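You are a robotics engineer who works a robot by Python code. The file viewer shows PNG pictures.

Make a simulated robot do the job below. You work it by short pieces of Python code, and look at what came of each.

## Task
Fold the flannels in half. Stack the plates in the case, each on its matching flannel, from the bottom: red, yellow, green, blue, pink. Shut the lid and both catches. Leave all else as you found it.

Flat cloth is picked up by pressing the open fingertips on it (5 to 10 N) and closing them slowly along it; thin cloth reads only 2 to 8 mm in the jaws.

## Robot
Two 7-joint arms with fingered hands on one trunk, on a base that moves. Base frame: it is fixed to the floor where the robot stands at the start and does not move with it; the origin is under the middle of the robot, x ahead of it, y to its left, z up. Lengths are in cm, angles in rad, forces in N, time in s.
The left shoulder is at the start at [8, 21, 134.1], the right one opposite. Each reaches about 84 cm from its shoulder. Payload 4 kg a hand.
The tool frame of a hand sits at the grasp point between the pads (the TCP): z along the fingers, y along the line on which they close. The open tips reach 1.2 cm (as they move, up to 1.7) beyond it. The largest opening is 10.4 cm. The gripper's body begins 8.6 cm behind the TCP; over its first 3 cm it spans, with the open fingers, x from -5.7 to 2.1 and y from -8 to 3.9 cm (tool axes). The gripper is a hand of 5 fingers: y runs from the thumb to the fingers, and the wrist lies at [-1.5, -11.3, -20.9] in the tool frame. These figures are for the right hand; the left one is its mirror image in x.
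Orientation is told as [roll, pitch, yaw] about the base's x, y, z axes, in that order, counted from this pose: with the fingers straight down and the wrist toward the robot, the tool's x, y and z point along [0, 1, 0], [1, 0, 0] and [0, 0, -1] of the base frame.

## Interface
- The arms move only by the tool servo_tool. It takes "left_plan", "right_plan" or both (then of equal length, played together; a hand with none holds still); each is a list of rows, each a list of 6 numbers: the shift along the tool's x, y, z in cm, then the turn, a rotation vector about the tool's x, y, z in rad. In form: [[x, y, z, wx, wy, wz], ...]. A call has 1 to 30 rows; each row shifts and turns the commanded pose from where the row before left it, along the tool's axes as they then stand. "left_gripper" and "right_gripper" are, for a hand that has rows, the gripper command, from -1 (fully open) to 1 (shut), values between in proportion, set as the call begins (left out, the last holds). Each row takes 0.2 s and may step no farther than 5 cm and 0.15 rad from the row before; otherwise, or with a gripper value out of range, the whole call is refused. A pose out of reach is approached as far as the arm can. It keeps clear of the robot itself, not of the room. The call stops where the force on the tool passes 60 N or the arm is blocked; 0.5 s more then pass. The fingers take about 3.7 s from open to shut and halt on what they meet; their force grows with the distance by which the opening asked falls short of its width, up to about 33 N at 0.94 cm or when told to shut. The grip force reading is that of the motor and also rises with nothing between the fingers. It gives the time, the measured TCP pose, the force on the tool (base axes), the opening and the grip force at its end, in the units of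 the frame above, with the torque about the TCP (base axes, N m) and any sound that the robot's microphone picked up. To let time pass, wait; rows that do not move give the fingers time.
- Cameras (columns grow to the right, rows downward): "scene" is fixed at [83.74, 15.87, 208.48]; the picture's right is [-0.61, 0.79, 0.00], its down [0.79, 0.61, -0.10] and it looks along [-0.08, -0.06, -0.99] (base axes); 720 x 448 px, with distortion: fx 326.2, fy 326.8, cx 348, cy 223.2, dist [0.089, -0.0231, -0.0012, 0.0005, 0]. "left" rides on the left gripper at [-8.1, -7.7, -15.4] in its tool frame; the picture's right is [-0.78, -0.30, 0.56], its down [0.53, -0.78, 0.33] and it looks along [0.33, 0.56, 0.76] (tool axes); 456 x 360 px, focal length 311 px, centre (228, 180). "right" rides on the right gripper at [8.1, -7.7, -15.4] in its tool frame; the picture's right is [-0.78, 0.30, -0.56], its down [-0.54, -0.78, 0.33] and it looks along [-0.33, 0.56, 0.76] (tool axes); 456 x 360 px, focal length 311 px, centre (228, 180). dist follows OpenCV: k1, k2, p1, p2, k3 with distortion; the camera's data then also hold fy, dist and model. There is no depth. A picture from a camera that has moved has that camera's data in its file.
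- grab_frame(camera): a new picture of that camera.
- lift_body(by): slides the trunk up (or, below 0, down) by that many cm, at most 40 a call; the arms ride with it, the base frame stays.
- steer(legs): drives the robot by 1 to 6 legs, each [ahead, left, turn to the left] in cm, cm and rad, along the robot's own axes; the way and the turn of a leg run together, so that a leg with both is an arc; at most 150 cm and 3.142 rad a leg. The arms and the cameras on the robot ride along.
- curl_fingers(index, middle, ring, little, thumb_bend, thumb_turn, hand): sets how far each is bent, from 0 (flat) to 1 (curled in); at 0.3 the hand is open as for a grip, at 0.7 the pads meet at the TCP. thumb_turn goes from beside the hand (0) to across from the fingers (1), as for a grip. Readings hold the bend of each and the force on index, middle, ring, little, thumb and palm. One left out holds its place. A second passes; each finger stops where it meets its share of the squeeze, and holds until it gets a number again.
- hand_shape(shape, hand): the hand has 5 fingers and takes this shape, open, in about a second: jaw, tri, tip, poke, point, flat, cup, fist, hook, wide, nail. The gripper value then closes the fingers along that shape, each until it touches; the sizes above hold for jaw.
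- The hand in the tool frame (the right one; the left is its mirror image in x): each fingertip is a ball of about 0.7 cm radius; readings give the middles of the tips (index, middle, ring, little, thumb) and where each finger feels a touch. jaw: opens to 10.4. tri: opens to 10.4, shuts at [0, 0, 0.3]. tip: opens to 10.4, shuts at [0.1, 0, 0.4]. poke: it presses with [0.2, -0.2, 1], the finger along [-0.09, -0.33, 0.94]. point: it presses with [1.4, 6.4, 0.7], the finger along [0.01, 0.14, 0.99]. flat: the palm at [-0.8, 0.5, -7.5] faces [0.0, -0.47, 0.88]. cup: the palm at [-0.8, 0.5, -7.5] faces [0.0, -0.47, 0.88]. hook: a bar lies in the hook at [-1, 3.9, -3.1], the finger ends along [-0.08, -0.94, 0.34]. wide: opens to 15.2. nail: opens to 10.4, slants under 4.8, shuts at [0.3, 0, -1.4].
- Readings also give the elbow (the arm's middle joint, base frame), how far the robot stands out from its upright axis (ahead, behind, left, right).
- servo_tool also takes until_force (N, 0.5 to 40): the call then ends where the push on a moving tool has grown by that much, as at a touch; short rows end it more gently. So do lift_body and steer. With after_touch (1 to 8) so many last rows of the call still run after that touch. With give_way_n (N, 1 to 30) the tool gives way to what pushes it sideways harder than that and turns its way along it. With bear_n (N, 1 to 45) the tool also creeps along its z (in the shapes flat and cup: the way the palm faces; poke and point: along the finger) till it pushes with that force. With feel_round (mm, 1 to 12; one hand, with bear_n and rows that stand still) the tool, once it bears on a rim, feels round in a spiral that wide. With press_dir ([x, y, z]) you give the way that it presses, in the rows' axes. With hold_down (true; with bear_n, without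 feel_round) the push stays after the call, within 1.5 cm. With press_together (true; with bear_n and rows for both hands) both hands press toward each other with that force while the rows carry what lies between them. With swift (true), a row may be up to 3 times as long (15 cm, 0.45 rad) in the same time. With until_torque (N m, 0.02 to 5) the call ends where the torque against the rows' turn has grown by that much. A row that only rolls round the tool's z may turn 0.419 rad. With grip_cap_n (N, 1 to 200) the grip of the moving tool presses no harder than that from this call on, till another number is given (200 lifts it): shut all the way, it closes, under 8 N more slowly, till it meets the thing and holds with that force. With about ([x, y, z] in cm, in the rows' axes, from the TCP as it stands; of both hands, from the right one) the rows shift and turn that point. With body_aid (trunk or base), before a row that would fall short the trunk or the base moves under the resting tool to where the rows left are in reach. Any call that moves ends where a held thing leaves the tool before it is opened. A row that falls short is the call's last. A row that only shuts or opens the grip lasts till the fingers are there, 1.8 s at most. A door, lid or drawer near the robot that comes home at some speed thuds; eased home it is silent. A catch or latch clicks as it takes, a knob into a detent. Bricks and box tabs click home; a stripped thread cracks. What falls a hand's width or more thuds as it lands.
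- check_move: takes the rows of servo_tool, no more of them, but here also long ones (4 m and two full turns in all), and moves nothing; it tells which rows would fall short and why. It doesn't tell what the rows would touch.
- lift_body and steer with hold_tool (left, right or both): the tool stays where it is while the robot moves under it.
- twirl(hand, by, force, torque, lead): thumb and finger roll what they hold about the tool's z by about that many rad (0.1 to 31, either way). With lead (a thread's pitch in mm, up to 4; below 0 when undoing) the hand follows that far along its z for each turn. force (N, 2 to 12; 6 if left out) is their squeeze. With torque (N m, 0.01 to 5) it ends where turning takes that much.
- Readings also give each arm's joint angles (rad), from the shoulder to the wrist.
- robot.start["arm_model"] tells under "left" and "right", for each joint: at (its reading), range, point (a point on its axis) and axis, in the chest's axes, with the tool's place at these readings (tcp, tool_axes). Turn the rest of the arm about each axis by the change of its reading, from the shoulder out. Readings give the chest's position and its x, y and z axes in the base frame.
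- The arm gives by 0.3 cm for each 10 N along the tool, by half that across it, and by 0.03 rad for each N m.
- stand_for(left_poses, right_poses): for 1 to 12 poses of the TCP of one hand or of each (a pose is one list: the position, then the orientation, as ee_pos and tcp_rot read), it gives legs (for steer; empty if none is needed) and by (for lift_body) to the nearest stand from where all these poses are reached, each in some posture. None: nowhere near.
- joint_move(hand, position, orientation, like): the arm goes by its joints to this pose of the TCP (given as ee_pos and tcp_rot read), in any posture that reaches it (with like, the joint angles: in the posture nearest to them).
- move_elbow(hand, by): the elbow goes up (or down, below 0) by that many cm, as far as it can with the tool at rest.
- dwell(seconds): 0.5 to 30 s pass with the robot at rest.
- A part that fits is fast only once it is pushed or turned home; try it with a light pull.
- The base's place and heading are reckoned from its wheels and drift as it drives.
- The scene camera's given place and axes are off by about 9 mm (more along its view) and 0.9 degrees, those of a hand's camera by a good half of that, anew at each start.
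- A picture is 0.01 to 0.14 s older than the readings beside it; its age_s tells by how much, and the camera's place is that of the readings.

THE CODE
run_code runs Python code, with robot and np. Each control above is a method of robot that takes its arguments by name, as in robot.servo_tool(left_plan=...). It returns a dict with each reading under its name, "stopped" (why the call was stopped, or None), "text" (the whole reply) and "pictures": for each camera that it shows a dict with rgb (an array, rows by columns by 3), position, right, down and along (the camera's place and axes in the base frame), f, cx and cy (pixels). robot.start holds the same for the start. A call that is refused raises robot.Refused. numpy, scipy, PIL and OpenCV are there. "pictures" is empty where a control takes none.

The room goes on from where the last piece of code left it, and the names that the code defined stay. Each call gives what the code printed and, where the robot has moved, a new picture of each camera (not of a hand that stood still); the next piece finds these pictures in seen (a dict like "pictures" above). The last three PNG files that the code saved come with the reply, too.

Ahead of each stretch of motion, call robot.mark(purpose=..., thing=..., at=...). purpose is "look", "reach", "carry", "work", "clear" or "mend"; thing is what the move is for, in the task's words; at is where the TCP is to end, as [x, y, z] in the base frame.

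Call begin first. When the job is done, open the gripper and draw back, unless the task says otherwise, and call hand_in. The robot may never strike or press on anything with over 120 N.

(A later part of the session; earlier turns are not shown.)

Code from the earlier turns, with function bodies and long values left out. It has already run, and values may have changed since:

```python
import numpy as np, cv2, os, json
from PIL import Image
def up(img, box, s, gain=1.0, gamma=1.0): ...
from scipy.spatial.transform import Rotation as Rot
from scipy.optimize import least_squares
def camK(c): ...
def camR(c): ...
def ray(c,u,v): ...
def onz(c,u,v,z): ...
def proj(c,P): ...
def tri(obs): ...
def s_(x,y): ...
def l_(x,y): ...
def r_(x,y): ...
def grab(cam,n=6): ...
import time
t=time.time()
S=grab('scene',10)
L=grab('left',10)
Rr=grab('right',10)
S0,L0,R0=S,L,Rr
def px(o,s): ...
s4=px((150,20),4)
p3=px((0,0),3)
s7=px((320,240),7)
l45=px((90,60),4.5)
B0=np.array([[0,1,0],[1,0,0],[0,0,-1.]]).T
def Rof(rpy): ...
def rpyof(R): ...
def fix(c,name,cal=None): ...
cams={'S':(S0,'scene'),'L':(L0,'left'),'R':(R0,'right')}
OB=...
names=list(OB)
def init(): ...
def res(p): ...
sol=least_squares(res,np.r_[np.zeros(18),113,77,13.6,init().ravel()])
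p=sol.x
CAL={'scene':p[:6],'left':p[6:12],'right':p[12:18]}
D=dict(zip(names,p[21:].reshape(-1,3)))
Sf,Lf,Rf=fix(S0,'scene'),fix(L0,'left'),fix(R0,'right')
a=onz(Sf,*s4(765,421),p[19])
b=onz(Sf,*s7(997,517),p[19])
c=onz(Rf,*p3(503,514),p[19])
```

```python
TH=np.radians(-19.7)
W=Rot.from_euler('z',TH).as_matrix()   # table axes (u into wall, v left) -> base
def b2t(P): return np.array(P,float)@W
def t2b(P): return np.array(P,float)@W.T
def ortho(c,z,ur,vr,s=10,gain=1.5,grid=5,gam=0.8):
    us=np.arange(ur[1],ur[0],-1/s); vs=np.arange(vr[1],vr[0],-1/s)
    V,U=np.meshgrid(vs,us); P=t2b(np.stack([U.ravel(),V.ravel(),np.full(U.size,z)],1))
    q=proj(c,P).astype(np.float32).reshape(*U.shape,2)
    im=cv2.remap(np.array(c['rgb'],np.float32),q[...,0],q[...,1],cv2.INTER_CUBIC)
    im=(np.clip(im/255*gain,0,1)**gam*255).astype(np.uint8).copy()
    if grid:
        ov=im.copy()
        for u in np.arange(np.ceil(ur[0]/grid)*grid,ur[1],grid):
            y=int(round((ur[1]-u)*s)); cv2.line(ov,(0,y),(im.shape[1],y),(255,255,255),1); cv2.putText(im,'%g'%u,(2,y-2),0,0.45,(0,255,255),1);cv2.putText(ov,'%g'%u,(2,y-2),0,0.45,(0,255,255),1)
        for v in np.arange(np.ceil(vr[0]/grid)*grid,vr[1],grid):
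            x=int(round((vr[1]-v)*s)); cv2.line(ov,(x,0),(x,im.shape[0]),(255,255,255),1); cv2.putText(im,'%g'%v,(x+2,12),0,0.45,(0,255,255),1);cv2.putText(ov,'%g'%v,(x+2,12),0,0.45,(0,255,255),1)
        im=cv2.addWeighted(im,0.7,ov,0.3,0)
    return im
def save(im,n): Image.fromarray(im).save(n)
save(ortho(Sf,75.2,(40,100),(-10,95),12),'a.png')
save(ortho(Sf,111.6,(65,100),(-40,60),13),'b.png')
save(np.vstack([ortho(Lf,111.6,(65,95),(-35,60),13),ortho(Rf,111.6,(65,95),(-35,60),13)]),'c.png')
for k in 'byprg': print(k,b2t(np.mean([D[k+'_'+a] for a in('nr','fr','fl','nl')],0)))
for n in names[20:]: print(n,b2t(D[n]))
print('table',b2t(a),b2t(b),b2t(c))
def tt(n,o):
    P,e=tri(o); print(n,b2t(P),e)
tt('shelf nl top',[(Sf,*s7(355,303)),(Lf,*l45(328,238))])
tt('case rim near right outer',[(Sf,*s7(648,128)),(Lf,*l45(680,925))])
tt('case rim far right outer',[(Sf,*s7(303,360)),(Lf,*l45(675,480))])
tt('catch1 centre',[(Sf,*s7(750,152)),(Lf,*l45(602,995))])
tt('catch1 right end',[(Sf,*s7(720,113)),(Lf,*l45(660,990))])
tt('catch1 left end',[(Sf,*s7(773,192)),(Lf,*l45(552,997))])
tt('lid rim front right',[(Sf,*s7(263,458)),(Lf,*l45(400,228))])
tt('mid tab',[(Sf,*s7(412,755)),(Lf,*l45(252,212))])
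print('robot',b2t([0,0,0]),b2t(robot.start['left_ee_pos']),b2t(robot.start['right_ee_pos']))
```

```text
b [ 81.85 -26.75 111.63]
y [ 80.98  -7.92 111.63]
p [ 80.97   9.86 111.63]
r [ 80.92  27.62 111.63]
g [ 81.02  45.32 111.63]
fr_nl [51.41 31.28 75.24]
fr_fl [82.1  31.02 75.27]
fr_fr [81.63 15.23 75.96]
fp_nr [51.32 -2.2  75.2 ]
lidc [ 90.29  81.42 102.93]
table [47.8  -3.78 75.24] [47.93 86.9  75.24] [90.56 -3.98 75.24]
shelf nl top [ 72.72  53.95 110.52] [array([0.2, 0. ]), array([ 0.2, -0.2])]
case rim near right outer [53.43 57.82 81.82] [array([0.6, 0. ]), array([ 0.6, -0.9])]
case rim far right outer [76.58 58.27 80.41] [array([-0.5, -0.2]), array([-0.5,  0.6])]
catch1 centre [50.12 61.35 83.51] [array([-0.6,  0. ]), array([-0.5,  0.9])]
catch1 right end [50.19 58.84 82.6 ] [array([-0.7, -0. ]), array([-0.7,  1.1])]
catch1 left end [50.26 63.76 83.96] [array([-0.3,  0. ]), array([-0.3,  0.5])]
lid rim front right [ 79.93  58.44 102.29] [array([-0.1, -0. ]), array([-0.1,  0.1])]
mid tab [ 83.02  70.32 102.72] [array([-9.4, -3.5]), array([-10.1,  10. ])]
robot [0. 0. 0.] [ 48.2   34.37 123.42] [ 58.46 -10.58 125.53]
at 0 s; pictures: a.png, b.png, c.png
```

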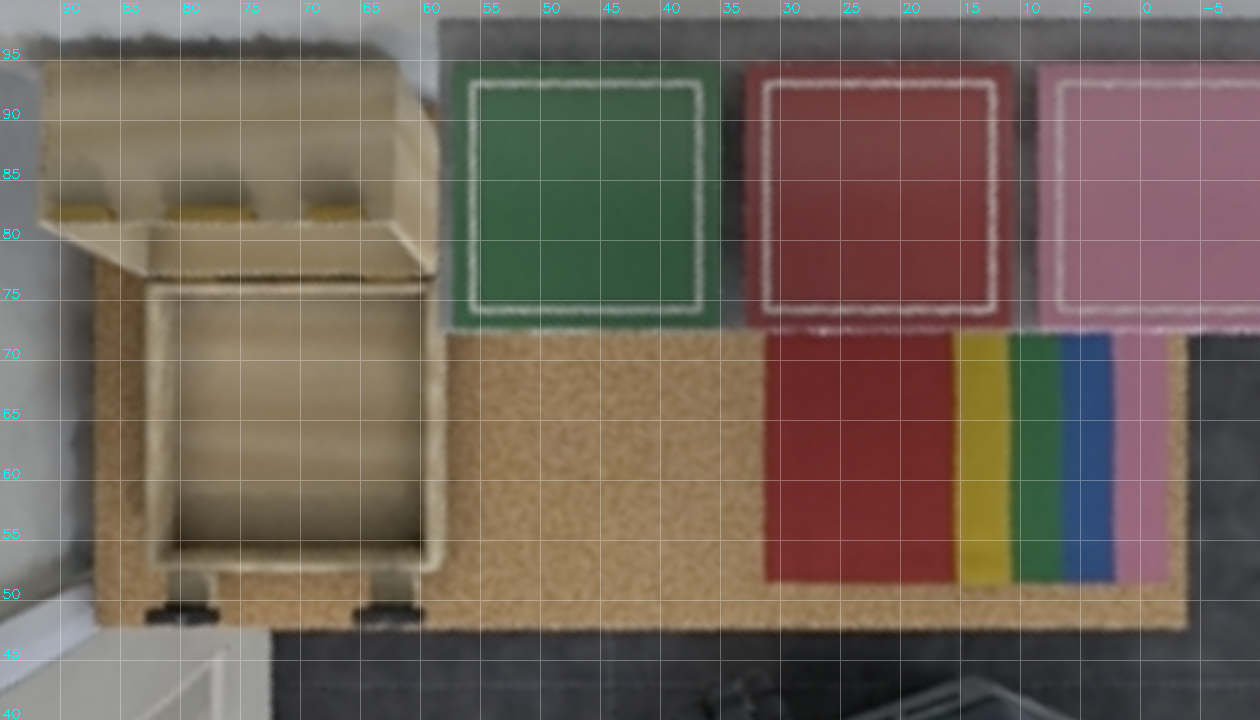

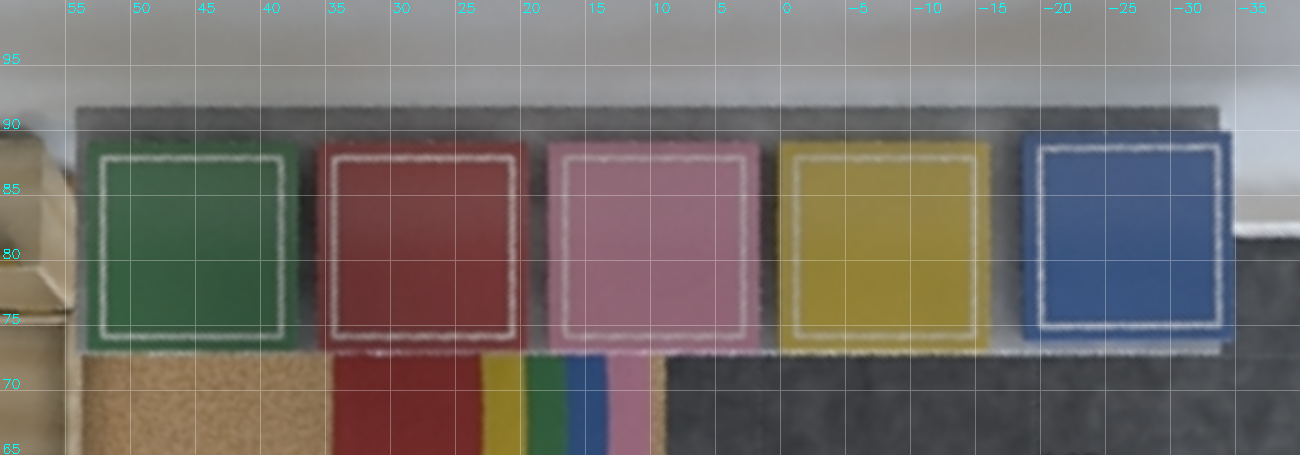

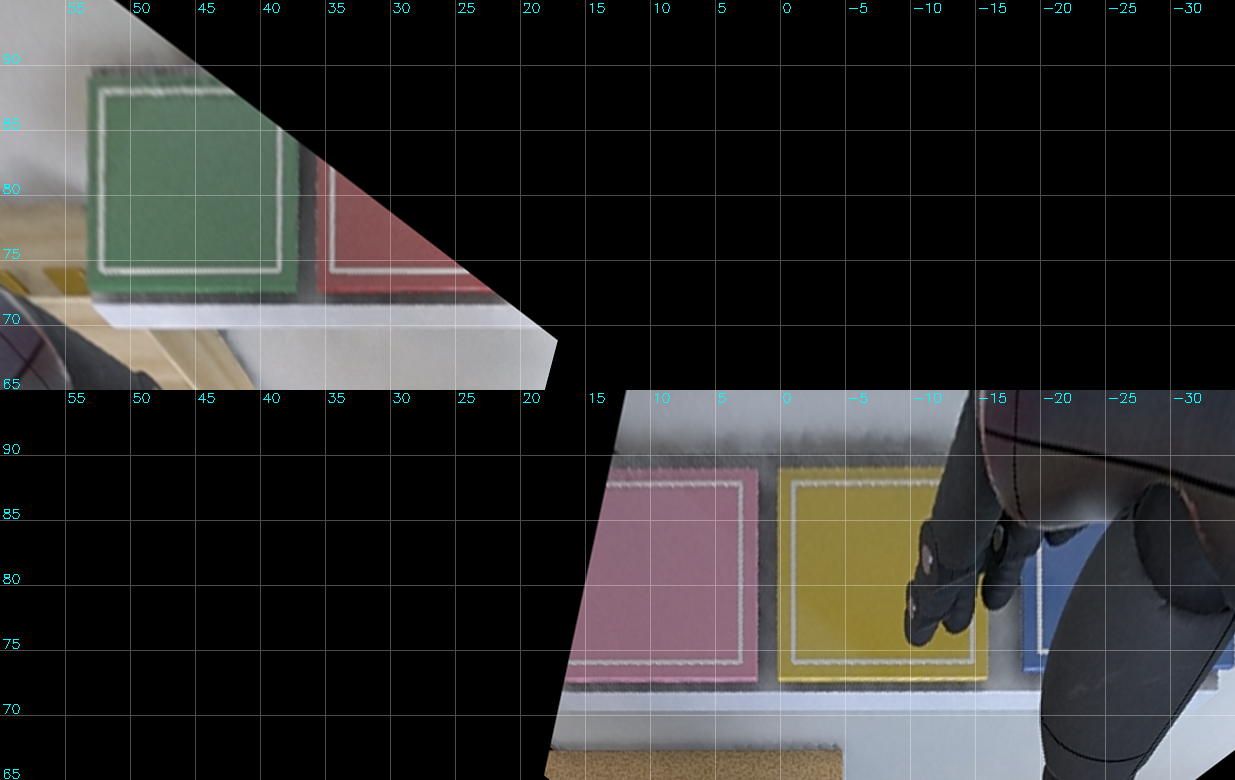

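```python
s2=px((0,0),2)
def f0(x,y,z=0): return b2t(onz(Sf,*s2(x,y),z))
print('door bottom',f0(888,560),f0(1060,450),f0(1100,412))
print('back wall floor',f0(375,97),f0(310,0))
print('dark thing',f0(715,36),f0(692,0),f0(770,2))
print('other table leg',f0(1005,275),f0(1102,410),'top',f0(1177,120,75),f0(1365,366,75))
print('base',[f0(x,y,25) for x,y in[(783,167),(738,225),(745,295),(800,340)]])
print('handle',[f0(1085,573,z) for z in(95,100,105)],[f0(1020,612,z) for z in(95,100,105)],[f0(1045,648,z) for z in(95,100,105)])
# room corner line
for z in (100,120,140): print('corner',f0(750,820,z),f0(765,890,z))
print('corner L',[b2t(onz(Lf,*p3(0,190),z)) for z in (110,115,120,125)],[b2t(onz(Lf,*p3(290,350),z)) for z in (90,95,100,105)])
# plane intersection for the vertical corner line
def az(c,u,v):
    r=b2t(ray(c,u,v)); return b2t(c['position'])[:2], r[:2]/np.linalg.norm(r[:2])
for o,d in [az(Sf,*s2(765,890)),az(Lf,*p3(0,190)),az(Lf,*p3(290,350))]: print(o,d,o+d*(92-o[0])/d[0])
AM=robot.start['arm_model']
def fk(h,q,full=False):
    m=AM[h]; R=np.eye(3); t=np.zeros(3); pts=[];axs=[]
    for i in range(7):
        a=np.array(m['axis'][i]);a=a/np.linalg.norm(a); p_=np.array(m['point'][i])
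        pts.append(R@p_+t); axs.append(R@a)
        Ri=Rot.from_rotvec(a*(q[i]-m['at'][i])).as_matrix()
        t=t+R@(p_-Ri@p_); R=R@Ri
    T=np.array(m['tool_axes']).T
    P=R@np.array(m['tcp'])+t
    return (P,R@T,np.array(pts),np.array(axs)) if full else (P,R@T)
for h in('left','right'):
    P,R=fk(h,robot.start[h+'_joint angles']); C=np.array(robot.start['chest axes']).T
    print(C@P+robot.start['chest position'],robot.start[h+'_ee_pos'])
    print(fk(h,np.zeros(7),True))
save(up(S0['rgb'],(230,0,520,210),4,2.2,0.7),'a.png')
```

```text
door bottom [31.23 89.07  0.  ] [-32.89  88.45   0.  ] [-49.9  85.    0. ]
back wall floor [  91.4  -124.18    0.  ] [  92.55 -161.57    0.  ]
dark thing [-13.82 -84.67   0.  ] [-13.71 -98.8    0.  ] [-35.12 -84.56   0.  ]
other table leg [-50.19  32.77   0.  ] [-50.76  84.8    0.  ] top [-51.67  28.09  75.  ] [-52.27  88.8   75.  ]
base [array([  0.41, -26.46,  25.  ]), array([ 20.4 , -19.04,  25.  ]), array([29.57, -0.68, 25.  ]), array([23.27, 18.72, 25.  ])]
handle [array([24.29, 86.64, 95.  ]), array([ 26.48,  84.71, 100.  ]), array([ 28.66,  82.78, 105.  ])] [array([36.97, 86.41, 95.  ]), array([ 38.6 ,  84.49, 100.  ]), array([ 40.23,  82.57, 105.  ])] [array([36.92, 93.22, 95.  ]), array([ 38.55,  91.  , 100.  ]), array([ 40.18,  88.78, 105.  ])]
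corner [ 92.2   88.28 100.  ] [ 95.56  97.69 100.  ]
corner [ 88.85  79.89 120.  ] [ 91.59  87.57 120.  ]
corner [ 85.5   71.51 140.  ] [ 87.62  77.45 140.  ]
corner L [array([132.38, 143.05, 110.  ]), array([116.89, 122.33, 115.  ]), array([101.39, 101.6 , 120.  ]), array([ 85.9 ,  80.88, 125.  ])] [array([105.25, 106.66,  90.  ]), array([98.91, 98.19, 95.  ]), array([ 92.57,  89.72, 100.  ]), array([ 86.23,  81.24, 105.  ])]
[74.   42.75] [0.37 0.93] [92.   88.62]
[43.5  24.16] [0.6 0.8] [92.   89.04]
[43.5  24.16] [0.6 0.8] [92.   88.95]
[ 56.62  16.33 123.59] [56.96, 16.11, 123.42]
(array([  4.31,  19.57, -83.54]), array([[-0. ,  0.8, -0.6],
       [ 1. , -0. , -0. ],
       [-0. , -0.6, -0.8]]), array([[  7.6 ,  21.18,   7.  ],
       [  7.62,  21.17,   0.  ],
       [  7.65,  21.16,  -9.  ],
       [  5.7 ,  21.13, -30.  ],
       [  7.73,  21.12, -39.6 ],
       [  7.78,  21.1 , -60.  ],
       [  7.8 ,  21.09, -66.99]]), array([[-0.,  0.,  1.],
       [ 0., -1.,  0.],
       [-0.,  0.,  1.],
       [ 0., -1.,  0.],
       [-0.,  0.,  1.],
       [ 0., -1.,  0.],
       [-0.,  0.,  1.]]))
[ 51.12 -29.45 125.74] [51.47, -29.67, 125.53]
(array([  4.31, -19.43, -83.49]), array([[-0. ,  0.8, -0.6],
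       [ 1. , -0. , -0. ],
       [-0. , -0.6, -0.8]]), array([[  7.6 , -20.82,   7.06],
       [  7.62, -20.83,   0.06],
       [  7.64, -20.84,  -8.94],
       [  5.7 , -20.87, -29.95],
       [  7.72, -20.88, -39.55],
       [  7.77, -20.9 , -59.95],
       [  7.79, -20.91, -66.94]]), array([[ 0., -0., -1.],
       [ 0., -1.,  0.],
       [ 0., -0., -1.],
       [ 0., -1.,  0.],
       [ 0., -0., -1.],
       [ 0., -1.,  0.],
       [ 0., -0., -1.]]))
at 0 s; pictures: a.png
```

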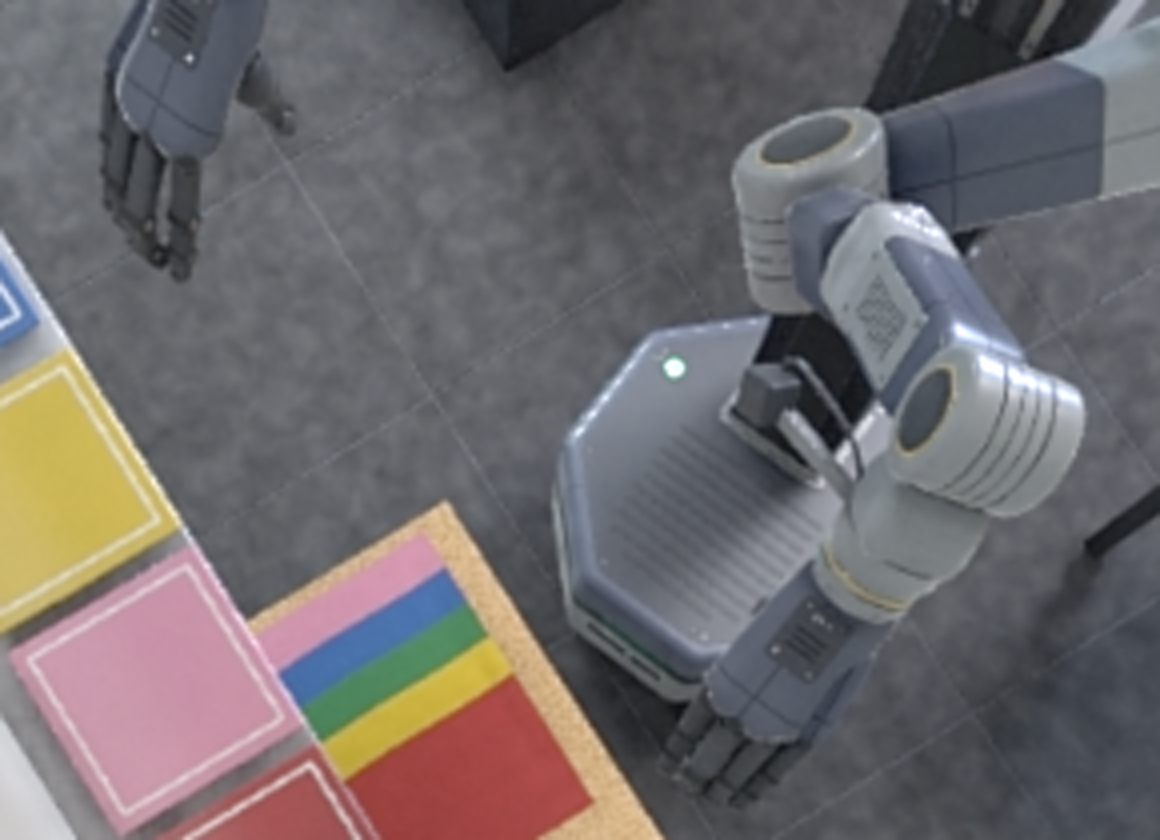

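```python
def RX(a): return Rot.from_rotvec([a,0,0]).as_matrix()
def RY(a): return Rot.from_rotvec([0,a,0]).as_matrix()
def RZ(a): return Rot.from_rotvec([0,0,a]).as_matrix()
rad=np.radians
SG={'left':1,'right':-1}
def Rclamp(h,phi,psi):   # table frame: palms facing, fingers down
    s=SG[h]; return RY(-rad(psi))@RX(-s*rad(phi))@RZ(s*np.pi/2)@B0
def Rdown(yaw=0,pitch=0,roll=0): return RZ(rad(yaw))@RY(-rad(pitch))@RX(rad(roll))@B0
print(Rclamp('right',55,0).T,Rclamp('left',55,0).T)
WR={'left':np.array([1.5,-11.3,-20.9]),'right':np.array([-1.5,-11.3,-20.9])}
def ik(h,P,R,q0,wq=0.02):
    rg=np.array(AM[h]['range']); q0=np.clip(q0,rg[:,0]+1e-3,rg[:,1]-1e-3)
    q=q0.copy()
    for it in range(60):
        p_,R_,pts,ax=fk(h,q,True)
        e=np.r_[(P-p_)/20,Rot.from_matrix(R@R_.T).as_rotvec()]
        J=np.vstack([np.cross(ax,p_-pts).T/20,ax.T])
        dq=J.T@np.linalg.solve(J@J.T+1e-3*np.eye(6),e)
        dq*=min(1,0.4/(np.abs(dq).max()+1e-9)); q=np.clip(q+dq,rg[:,0],rg[:,1])
        if np.linalg.norm(e)<1e-3: break
    return q,np.linalg.norm(e)
def swivel_sols(h,P,R,n=24):
    # analytic-ish: all elbow places round the shoulder-wrist line
    out=[]; rg=np.array(AM[h]['range']); rs=np.random.RandomState(0)
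    for i in range(n):
        q,e=ik(h,P,R,rs.uniform(rg[:,0]*.8,rg[:,1]*.8))
        if e<2e-3: out.append(q)
    return out
def chest_of(st):  # st=(u,v,heading in table frame deg, chest z)
    return np.array([st[0],st[1],st[3]]),RZ(rad(st[2]))
def report(h,Pt,Rt,st,n=16):
    c,C=chest_of(st); P=C.T@(Pt-c); R=C.T@Rt; rg=np.array(AM[h]['range'])
    w=P+R@WR[h]; d=np.linalg.norm(w-np.array(AM[h]['point'][1]))
    so=swivel_sols(h,P,R,n); rows=[]
    for q in so:
        el=C@fk(h,q,True)[2][3]+c; rows.append((el[2],el,q,np.minimum(q-rg[:,0],rg[:,1]-q).min()))
    rows.sort(key=lambda r:r[0])
    print(h,'wrist',C@w+c,'dist %.1f'%d,len(so))
    for r in rows[:1]+sorted(rows,key=lambda r:-r[3])[:1]: print('    el',r[1],'q',r[2],'marg %.2f'%r[3])
def clamp_pose(h,c,phi=55,psi=15,half=8.7,tip=None):
    s=SG[h]; R=Rclamp(h,phi,psi); tip=np.array([s*1.9,10.3,-1.7]) if tip is None else tip
    return np.array(c)+[0,s*half,0]-R@tip,R
for st in [(14,44,10,134)]:
    for nm,c in [('case',(65,69.5,77)),('green',(81,45.3,111.3)),('red',(81,27.6,111.3)),('pink',(81,9.9,111.3))]:
        print(nm)
        for h in('left','right'): report(h,*clamp_pose(h,c),st)
```

```text
[[ 1.    0.    0.  ]
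 [ 0.   -0.57 -0.82]
 [ 0.    0.82 -0.57]] [[-1.    0.   -0.  ]
 [ 0.    0.57 -0.82]
 [ 0.   -0.82 -0.57]]
case
left wrist [ 57.96  81.54 104.83] dist 51.9 10
    el [ 30.02  70.57 106.87] q [ 0.18  0.51  0.02  0.93  0.39 -1.33  1.08] marg 0.68
    el [ 28.3   78.01 108.42] q [ 0.59  0.6  -0.79  0.93  0.79 -1.2   1.28] marg 0.80
right wrist [ 57.96  57.46 104.83] dist 54.8 10
    el [ 34.67  38.97 109.31] q [-0.76  0.66  0.38  0.72 -0.13 -0.96  2.17] marg 0.69
    el [ 32.31  49.44 118.38] q [-1.04  1.01  1.7   0.72 -0.97 -0.75  1.72] marg 0.69
green
left wrist [ 73.96  57.34 139.13] dist 57.1 9
    el [ 46.75  61.7  127.12] q [-0.33  1.4  -0.01  0.51 -2.86  1.61 -1.4 ] marg 0.00
    el [ 47.59  69.63 131.55] q [-0.12  1.52 -1.    0.51  1.24 -1.44  1.92] marg 0.48
right wrist [ 73.96  33.26 139.13] dist 49.8 9
    el [ 51.87  25.39 120.34] q [ 0.13  1.16 -0.26  1.06  0.52 -1.83  1.95] marg 0.17
    el [ 52.66  12.74 133.76] q [ 0.52  1.57 -1.37  1.06  1.55 -1.35  2.23] marg 0.59
red
left wrist [ 73.96  39.64 139.13] dist 62.3 0
right wrist [ 73.96  15.56 139.13] dist 50.0 10
    el [ 51.13  19.4  119.97] q [ 0.38  1.15 -0.03  1.05  0.42 -1.96  1.55] marg 0.04
    el [ 47.76   6.   127.9 ] q [ 0.81  1.4  -1.04  1.05  1.36 -1.59  1.86] marg 0.42
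pink
left wrist [ 73.96  21.94 139.13] dist 71.6 0
right wrist [ 73.96  -2.14 139.13] dist 56.0 9
    el [ 50.82  11.61 125.72] q [ 0.65  1.35  0.08  0.61 -2.8   1.88 -1.99] marg 0.06
    el [ 45.61   3.07 130.57] q [ 0.93  1.49 -0.98  0.61  1.4  -1.64  1.35] marg 0.36
at 0 s; pictures: none, as the robot has not moved
```

```python
from scipy.spatial.transform import Slerp
from scipy.interpolate import CubicSpline, PchipInterpolator
ST=dict(robot.start); ODO=np.zeros(3)   # drift: true table = RZ(th)@(odo table - piv)+piv+d
PIV=np.array([65.,45.,0.])
def o2t(P): return RZ(ODO[2])@(b2t(P)-PIV)+PIV+[ODO[0],ODO[1],0]
def t2o(P): return t2b(RZ(-ODO[2])@(np.array(P,float)-PIV-[ODO[0],ODO[1],0])+PIV)
def o2tR(R): return RZ(ODO[2])@W.T@R
def t2oR(R): return W@RZ(-ODO[2])@R
def pose(h,r=None):
    r=ST if r is None else r
    return o2t(r[h+'_ee_pos']),o2tR(Rof(r[h+'_tcp_rot']))
def tips(h,r=None):
    r=ST if r is None else r
    P,R=pose(h,r); return P+np.array(r[h+'_fingertips'])@R.T
def stand():
    x,y,th=ST['robot x, y, heading']; p=o2t([x,y,0]); return np.array([p[0],p[1],np.degrees(th-TH+ODO[2]),ST['chest position'][2]])
LOG=[]
def upd(r,show=True,hands=('left','right')):
    global ST
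    ST={**ST,**{k:v for k,v in r.items() if k!='pictures'}}; LOG.append({k:v for k,v in r.items() if k!='pictures'})
    if show:
        print('t',r.get('time'),'stopped',r.get('stopped'),'stand',stand())
        for ln in r['text'].split('\n'):
            if not ln.startswith(('left_','right_','time','trunk travel','robot x','stands out','chest')): print('  |',ln)
        for h in hands:
            print(' ',h,'tcp',pose(h)[0],'F',b2t(ST[h+'_wrist_force']),'gap',ST[h+'_finger_gap'],'ff',ST[h+'_finger forces'],'el',o2t(ST[h+'_elbow']),'q',np.array(ST[h+'_joint angles']))
    return r
def path(start,wps,n=None,vmax=4.0,wmax=0.13,ease=True,dense=200):
    Ps=np.array([start[0]]+[w[0] for w in wps],float); Rs=Rot.from_matrix([start[1]]+[w[1] for w in wps])
    seg=np.maximum(np.maximum(np.linalg.norm(np.diff(Ps,axis=0),axis=1)/vmax,(Rs[:-1].inv()*Rs[1:]).magnitude()/wmax),1e-3)
    T=np.r_[0,np.cumsum(seg)]
    sp=PchipInterpolator(T,Ps) if len(T)>2 else (lambda t:Ps[0]+np.outer(t/T[-1],Ps[1]-Ps[0]))
    sl=Slerp(T,Rs); td=np.linspace(0,T[-1],dense); Pd=sp(td); Rd=sl(td)
    c=np.r_[0,np.cumsum(np.maximum(np.maximum(np.linalg.norm(np.diff(Pd,axis=0),axis=1)/vmax,(Rd[:-1].inv()*Rd[1:]).magnitude()/wmax),1e-9))]
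    need=int(np.ceil(c[-1]-1e-6))+(2 if ease and c[-1]>2.5 else 0); n=max(need,1) if n is None else max(n,need)
    w=np.ones(n)
    if ease and n>=5: w[0]=w[-1]=0.35; w[1]=w[-2]=0.75
    s=np.cumsum(w)/w.sum()*c[-1]; t=np.clip(np.interp(s,c,td),0,T[-1])
    return list(zip(sp(t),sl(t).as_matrix()))
def torows(start,ps):
    P,R=start; rows=[]
    for P2,R2 in ps:
        rows.append([float(x) for x in np.r_[R.T@(P2-P),Rot.from_matrix(R.T@R2).as_rotvec()]]); P,R=P2,R2
    return rows
def plan(left=None,right=None,n=None,**kw):
    w={h:x for h,x in(('left',left),('right',right)) if x is not None}
    n=max(len(path(pose(h),x,n,**kw)) for h,x in w.items())
    return {h:path(pose(h),x,n,**kw) for h,x in w.items()}
def rowsof(pl): return {h+'_plan':torows(pose(h),ps) for h,ps in pl.items()}
def play(pl,show=True,**kw):
    rw=rowsof(pl); n=len(list(rw.values())[0]); k=int(np.ceil(n/30)); m=int(np.ceil(n/k))
    for i in range(k):
        r=robot.servo_tool(**{a:b[i*m:(i+1)*m] for a,b in rw.items()},**kw); upd(r,show and (i==k-1 or bool(r['stopped'])),tuple(pl))
        if r['stopped']: break
    return r
def simulate(pl,every=4):
    C=o2tR(np.array(ST['chest axes']).T); c=o2t(ST['chest position'])
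    for h,ps in pl.items():
        q=np.array(ST[h+'_joint angles']); rg=np.array(AM[h]['range'])
        for i,(P,R) in enumerate(ps):
            q,e=ik(h,C.T@(P-c),C.T@R,q)
            if i%every==0 or i==len(ps)-1:
                pts=fk(h,q,True)[2]@C.T+c
                print(h,i,'tcp',P,'el',pts[3],'wr',pts[5],'q',q,'err %.3f'%e)
def mark(purpose,thing,P): robot.mark(purpose=purpose,thing=thing,at=[round(float(x),1) for x in t2o(P)])
def leg_to(u,v,hd):
    s=stand(); d=RZ(-rad(s[2]))[:2,:2]@(np.array([u,v])-s[:2]); a=rad(hd-s[2])
    M=np.eye(2) if abs(a)<1e-4 else np.array([[np.sin(a),np.cos(a)-1],[1-np.cos(a),np.sin(a)]])/a
    x=np.linalg.solve(M,d); return [float(x[0]),float(x[1]),float(a)]
def after_drive(h,u,v,hd):
    s=stand(); P=pose(h)[0]; return RZ(rad(hd-s[2]))@(P-[s[0],s[1],0])+[u,v,0]
SA=(16,42,15)
print(stand(),leg_to(*SA))
mark('reach','red flannel',after_drive('right',*SA))
r=upd(robot.steer(legs=[leg_to(*SA)])); print(r['text'])
```

```text
[  0.3    0.15  19.64 134.06] [27.458542255154782, 35.287597351570795, -0.08103047484373346]
t 3.3 stopped None stand [ 15.75  41.87  14.14 134.06]
  left tcp [ 67.13  71.34 123.41] F [-1.34 -3.67  1.3 ] gap 10.37 ff [0.0, 0.0, 0.0, 0.0, 0.0, 0.0] el [ 43.66  49.83 125.5 ] q [-0.71  1.32  0.89  1.61 -0.87 -1.71 -0.54]
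  right tcp [ 73.12  25.63 125.53] F [-0.61  0.52  0.5 ] gap 10.37 ff [0.1, 0.0, 0.1, 0.0, 0.0, 0.0] el [ 49.11   1.97 127.7 ] q [ 1.    1.4  -0.91  1.74  1.11 -1.7   0.49]
time: 3.3
left_ee_pos: [87.25, 44.54, 123.41]
left_tcp_rot: [0.002, 0.003, -0.094]
left_wrist_force: [-2.5, -3.0, 1.3]
left_ft_torque: [0.39, -0.4, 0.24]
left_finger_gap: 10.37
left_finger_force: 0.0
left_shape: jaw
left_bend: [0.3, 0.3, 0.3, 0.3, 0.3, 0.97]
left_finger forces: [0.0, 0.0, 0.0, 0.0, 0.0, 0.0]
left_fingertips: [[-0.64, 5.83, 0.33], [1.08, 5.89, 0.39], [2.77, 6.02, 0.05], [4.37, 5.77, -1.95], [-0.04, -5.86, 0.17]]
left_joint angles: [-0.707, 1.323, 0.888, 1.606, -0.874, -1.707, -0.543]
left_elbow: [57.9, 32.2, 125.5]
right_ee_pos: [77.48, -0.52, 125.53]
right_tcp_rot: [0.0, 0.003, -0.094]
right_wrist_force: [-0.4, 0.7, 0.5]
right_ft_torque: [-0.16, 0.12, 0.08]
right_finger_gap: 10.37
right_finger_force: 0.0
right_shape: jaw
right_bend: [0.3, 0.3, 0.3, 0.3, 0.3, 0.97]
right_finger forces: [0.1, 0.0, 0.1, 0.0, 0.0, 0.0]
right_fingertips: [[0.62, 5.86, 0.29], [-1.08, 5.95, 0.45], [-2.81, 5.88, 0.02], [-4.39, 5.73, -1.88], [0.07, -5.91, 0.15]]
right_joint angles: [1.005, 1.398, -0.908, 1.742, 1.112, -1.696, 0.492]
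right_elbow: [46.9, -14.7, 127.7]
trunk travel left (down, up): [-71.6, 12.4]
robot x, y, heading: [28.94, 34.11, -0.097]
stands out: [65.0, 27.0, 30.0, 54.0]
chest position: [29.41, 33.69, 134.06]
chest axes: [[0.9955, -0.0943, -0.0032], [0.0943, 0.9955, 0.0007], [0.0031, -0.001, 1.0]]
at 3 s; pictures: scene, right, left
```

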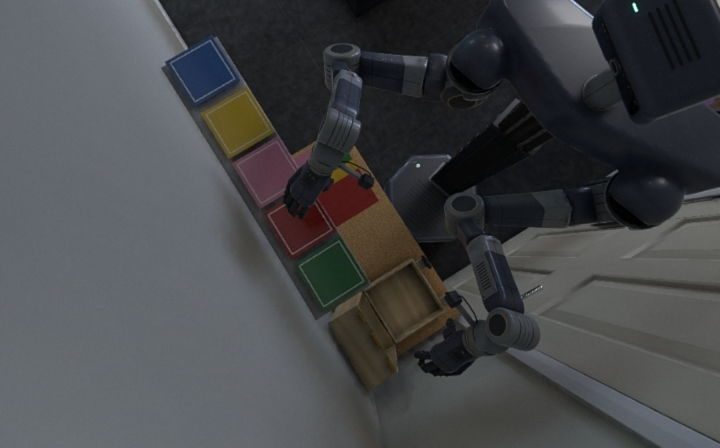

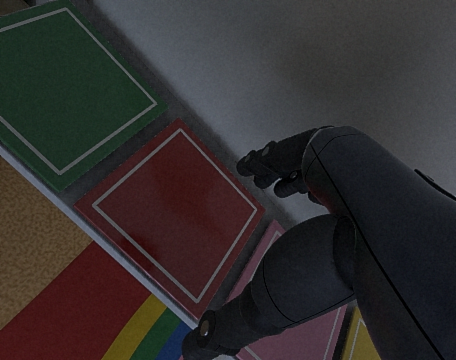

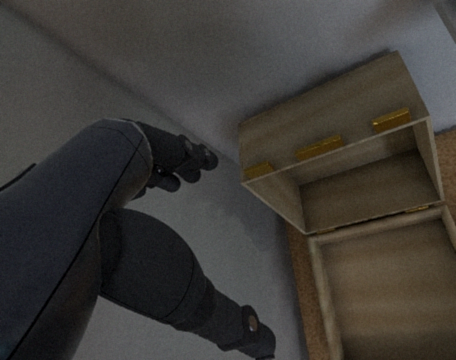

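```python
S1=grab('scene',6);L1=grab('left',12);R1=grab('right',12)
save(up(L1['rgb'],(200,20,456,360),4,2.0,0.75),'a.png')
save(up(R1['rgb'],(0,0,456,360),3,2.4,0.75),'b.png')
save(up(S1['rgb'],(260,20,600,400),3.2,2.2,0.7),'c.png')
```

```text
at 3 s; pictures: a.png, b.png, c.png
```

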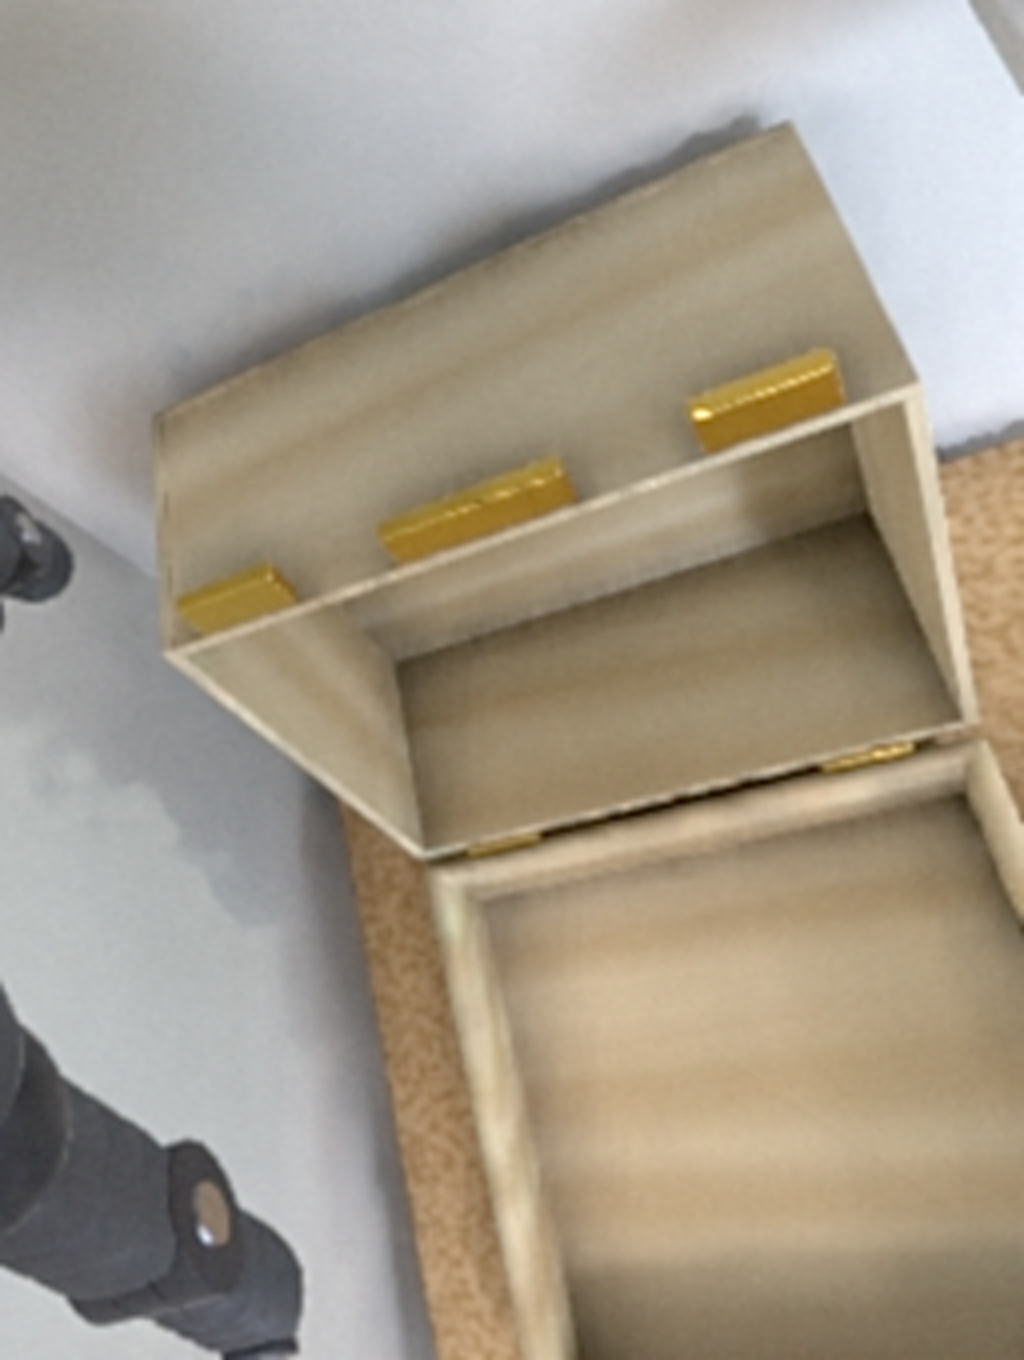

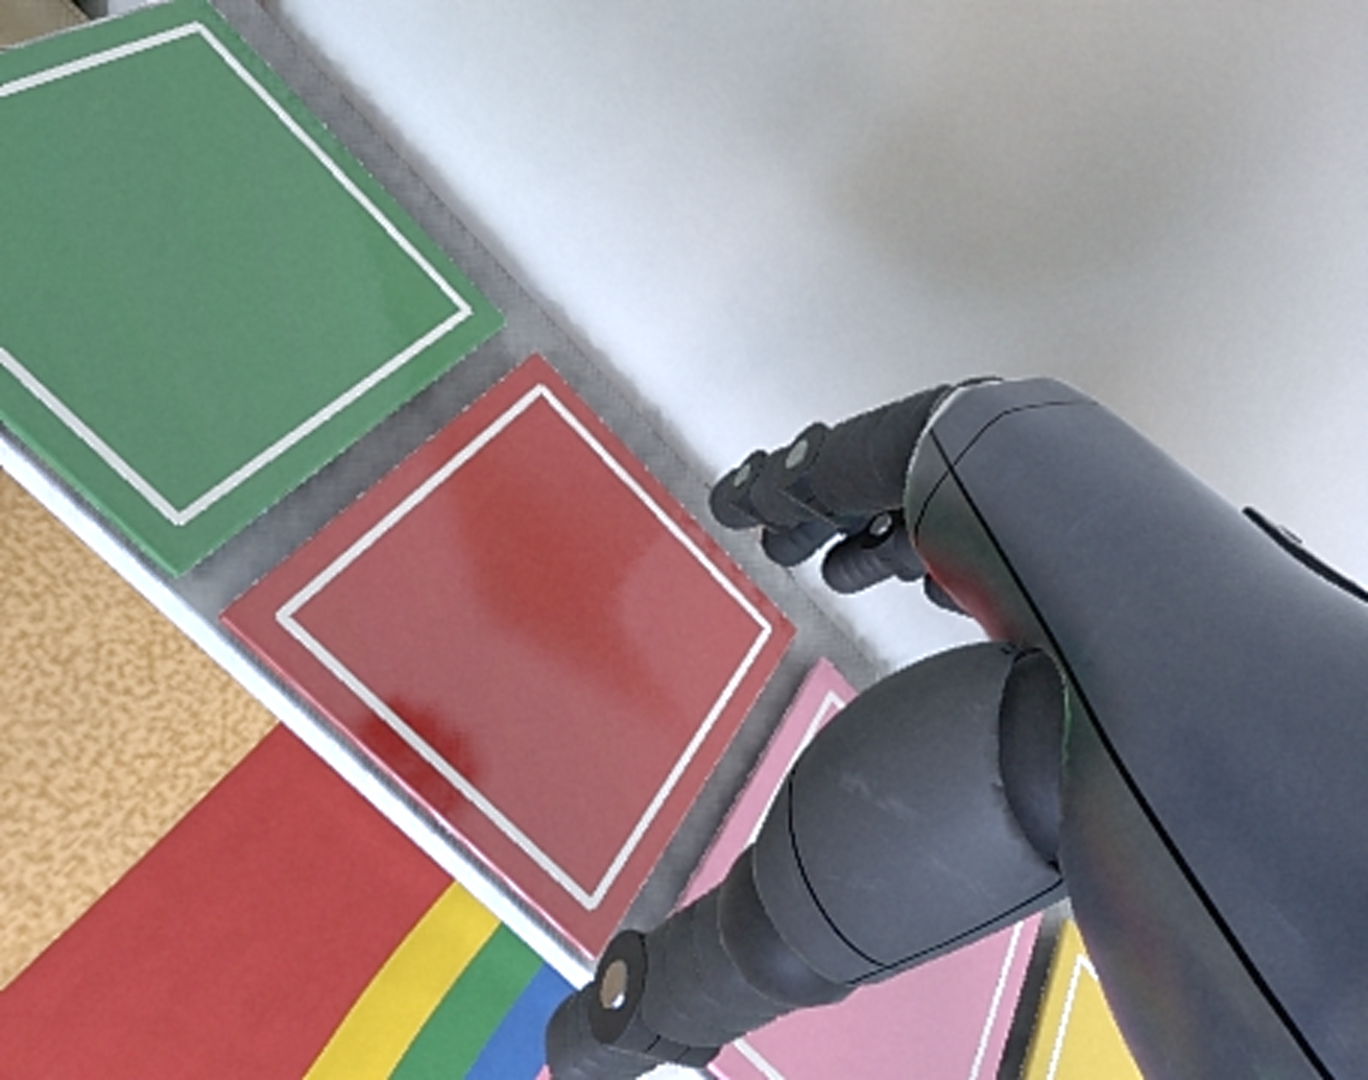

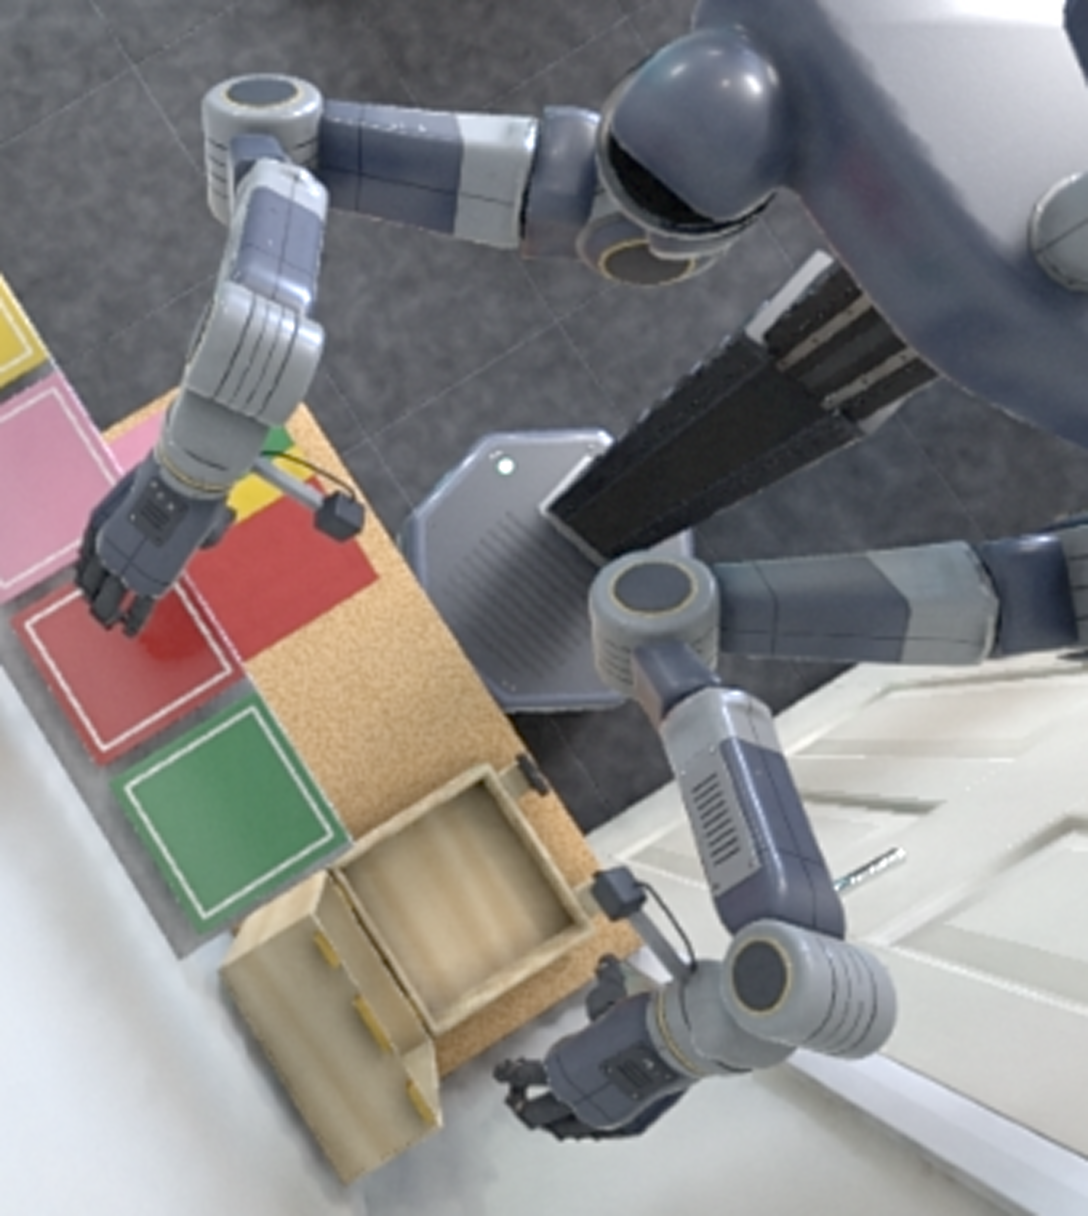

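```python
l4=px((200,20),4)
def camT(c,name,cal=None,odo=None):
    # camera expressed in base axes of the TRUE world (so that proj/onz/ortho work with t2b)
    d=fix(c,name,cal)
    if name=='scene': return d
    o=ODO if odo is None else odo
    P=RZ(o[2])@(b2t(d['position'])-PIV)+PIV+[o[0],o[1],0]; d['position']=t2b(P)
    for k in('right','down','along'): d[k]=RZ(o[2])@d[k]
    return d
def casept(m,n):
    uc,vc,yaw,a,b,t,zr,zf,al,dp,hg=m
    def w(x,y,z): return RZ(yaw)@np.array([x,y,0])+[uc,vc,z]
    part,c=n.split('_'); sy=1 if c[1]=='l' else -1; sx=-1 if c[0]=='f' else 1
    if part=='rim': return w(sx*a,sy*b,zr)
    if part=='floor': return w(sx*(a-t),sy*(b-t),zf)
    if part=='foot': return w(sx*a,sy*b,zf-t)
    x=sx*a-(a+hg); z=0 if part=='lrim' else dp
    return w(a+hg+x*np.cos(al)+z*np.sin(al),sy*b,zr-x*np.sin(al)+z*np.cos(al))
CO=[('L1','ltop_fl',l4(153,417)),('L1','ltop_fr',l4(791,123)),('L1','lrim_fl',l4(166,657)),('L1','lrim_fr',l4(920,384)),
('L1','lrim_bl',l4(420,860)),('L1','lrim_br',l4(977,724)),('L1','rim_bl',l4(430,868)),('L1','rim_br',l4(985,738)),('L1','floor_bl',l4(484,900)),('L1','floor_br',l4(966,793)),
('S','ltop_fl',s7(340,1052)),('S','ltop_fr',s7(60,585)),('S','lrim_fl',s7(549,920)),('S','lrim_fr',s7(263,458)),('S','rim_fr',s7(648,128)),('S','rim_fl',s7(880,493)),('S','rim_bl',s7(535,728)),('S','rim_br',s7(303,360)),('S','floor_fl',s7(835,480)),
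('L','rim_br',l45(675,480)),('L','foot_fr',l45(750,938)),('L','foot_br',l45(733,520)),('L','floor_bl',l45(412,605)),('L','lrim_br',l45(675,470)),('L','ltop_fl',p3(318,322))]
PO=[(c,n,(u,v)) for n,(g,o) in OB.items() if g=='pl' for c,u,v in o]
PO+=[('R1',n,p3(*x)) for n,x in [('g_fl',(199,27)),('g_fr',(469,312)),('g_nr',(180,521)),('r_fl',(542,389)),('r_nl',(280,615)),('r_fr',(770,628)),('r_nr',(591,906)),('p_fl',(832,696)),('y_fl',(1081,957))]]
FO=[(c,n,(u,v)) for n in('fr_nl','fr_fl','fp_nr') for c,u,v in OB[n][1]]
VIEWS={'S':(S0,'scene',0),'L':(L0,'left',0),'R':(R0,'right',0),'L1':(L1,'left',1),'R1':(R1,'right',1)}
def platept(pl,side,z,n):
    u,v,y=pl['byprg'.index(n[0])]; return RZ(y)@np.array([(-1 if n[2]=='n' else 1)*side/2,(1 if n[3]=='l' else -1)*side/2,0])+[u,v,z]
def unpack(p): return dict(cal={'scene':p[:6],'left':p[6:12],'right':p[12:18]},odo=p[18:21],case=p[21:32],pl=p[32:47].reshape(5,3),side=p[47],zp=p[48],zt=p[49],fl=p[50:56].reshape(3,2))
def res2(p,verbose=False):
    m=unpack(p); C={k:camT(c,n,m['cal'][n],m['odo']*e) for k,(c,n,e) in VIEWS.items()}; r=[]
    for c,n,uv in CO:
        e=proj(C[c],t2b(casept(m['case'],n)))[0]-uv; r+=list(e/0.7)
        if verbose: print(c,n,e)
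    for c,n,uv in PO: r+=list((proj(C[c],t2b(platept(m['pl'],m['side'],m['zp'],n)))[0]-uv)/0.35)
    for c,n,uv in FO: r+=list((proj(C[c],t2b([*m['fl'][['fr_nl','fr_fl','fp_nr'].index(n)],m['zt']+0.15]))[0]-uv)/0.5)
    r.append((m['case'][7]-m['case'][5]-m['zt'])/0.1); r.append((m['case'][5]-0.5)/0.2); r.append(m['case'][10]/0.3)
    r+=list(p[:3]/[.5,.5,.9])+list(p[3:6]/0.01)+list(p[6:9]/.3)+list(p[9:12]/.006)+list(p[12:15]/.3)+list(p[15:18]/.006)+list(m['odo']/[1,1,.02])
    return np.array(r)
p0=np.r_[CAL['scene'],CAL['left'],CAL['right'],0,0,0, 65,69.5,0,11.5,11.5,.5,81,76,rad(99),10,0, 81.85,-26.75,0,81,-7.9,0,81,9.9,0,81,27.6,0,81,45.3,0,13.74,111.6,75.2,51.4,31.3,82,31,51.3,-2.2]
sol=least_squares(res2,p0,loss='soft_l1'); M=unpack(sol.x); sd=unpack(np.sqrt(np.diag(np.linalg.inv(sol.jac.T@sol.jac))))
print(sol.cost); res2(sol.x,True)
np.set_printoptions(precision=3)
for k in M: print(k,M[k],'\n   +-',sd[k] if k!='cal' else '')
np.set_printoptions(precision=2)
CAL=M['cal']; ODO=M['odo'].copy(); P2=sol.x.copy()
```

```text
39.49933927818605
L1 ltop_fl [0.23 0.74]
L1 ltop_fr [ 0.  -0.1]
L1 lrim_fl [ 0.15 -0.18]
L1 lrim_fr [0.18 0.12]
L1 lrim_bl [ 0.48 -0.24]
L1 lrim_br [ 0.22 -0.17]
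L1 rim_bl [-0.79  0.48]
L1 rim_br [-0.59 -0.28]
L1 floor_bl [-0.57  0.22]
L1 floor_br [0.2  0.01]
S ltop_fl [ 0.02 -0.09]
S ltop_fr [ 0.11 -0.09]
S lrim_fl [0.26 0.33]
S lrim_fr [ 0.15 -0.21]
S rim_fr [0.43 0.24]
S rim_fl [1.26 0.16]
S rim_bl [-0.54  0.17]
S rim_br [-0.55 -0.54]
S floor_fl [ 0.62 -0.87]
L rim_br [ 0.01 -0.19]
L foot_fr [-0.01  0.02]
L foot_br [-1.4  -1.23]
L floor_bl [0.78 0.91]
L lrim_br [-0.94 -0.29]
L ltop_fl [ 1.72 -1.45]
cal {'scene': array([-0.725, -0.176, -0.041, -0.01 ,  0.006, -0.004]), 'left': array([ 0.061, -0.022,  0.143, -0.011,  0.007, -0.002]), 'right': array([-0.11 , -0.035, -0.294,  0.006, -0.003,  0.007])} 
   +- 
odo [-0.139  1.074  0.011] 
   +- [0.243 0.342 0.002]
case [64.769 69.697  0.001 11.553 11.532  0.964 81.046 76.465  1.692 10.829  0.408] 
   +- [0.469 0.558 0.006 0.122 0.114 0.106 0.64  0.722 0.006 0.154 0.08 ]
pl [[ 81.351 -26.415   0.009]
 [ 80.603  -7.706   0.001]
 [ 80.641   9.986  -0.002]
 [ 80.688  27.73   -0.004]
 [ 80.764  45.397  -0.002]] 
   +- [[0.443 0.441 0.009]
 [0.403 0.33  0.007]
 [0.391 0.279 0.006]
 [0.396 0.302 0.006]
 [0.425 0.39  0.006]]
side 13.67055264890585 
   +- 0.11753842188393449
zp 111.82127561248979 
   +- 0.3899418366179065
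zt 75.51871558466446 
   +- 0.7135961473952815
fl [[51.313 31.571]
 [81.796 31.406]
 [51.051 -1.731]] 
   +- [[0.347 0.308]
 [0.488 0.358]
 [0.319 0.281]]
at 3 s; pictures: none, as the robot has not moved
```

```python
mark('reach','red flannel',[66.5,29.3,78])
r=upd(robot.hand_shape(shape='flat',hand='right'),hands=('right',))
print(ST['right_fingertips'],ST['right_bend'],ST['right_shape'])
r=upd(robot.lift_body(by=-7))
```

```text
t 4.2 stopped None stand [ 15.65  42.41  14.76 134.06]
  right tcp [ 73.15  26.69 125.54] F [0.88 0.21 0.2 ] gap 0.0 ff [0.0, 0.0, 0.0, 0.0, 0.0, 0.1] el [ 49.44   2.87 127.7 ] q [ 1.    1.4  -0.91  1.74  1.11 -1.7   0.49]
[[1.15, 9.48, -2.29], [-1.12, 10.53, -1.8], [-3.13, 9.55, -2.06], [-5.27, 7.32, -3.18], [4.74, 5.08, -4.48]] [0.0, 0.01, 0.02, 0.04, 0.33, 0.17] flat
t 5.6 stopped None stand [ 15.65  42.4   14.76 126.99]
  left tcp [ 66.67  72.36 116.52] F [ 0.88 -2.76 -1.9 ] gap 10.37 ff [0.0, 0.0, 0.0, 0.1, 0.0, 0.0] el [ 43.47  50.68 118.6 ] q [-0.71  1.33  0.89  1.6  -0.88 -1.71 -0.55]
  right tcp [ 73.19  26.77 118.56] F [ 0.05  0.44 -0.1 ] gap 0.0 ff [0.0, 0.1, 0.0, 0.0, 0.0, 0.0] el [ 49.44   2.87 120.8 ] q [ 1.    1.4  -0.91  1.74  1.11 -1.7   0.49]
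at 6 s; pictures: scene, right, left
```

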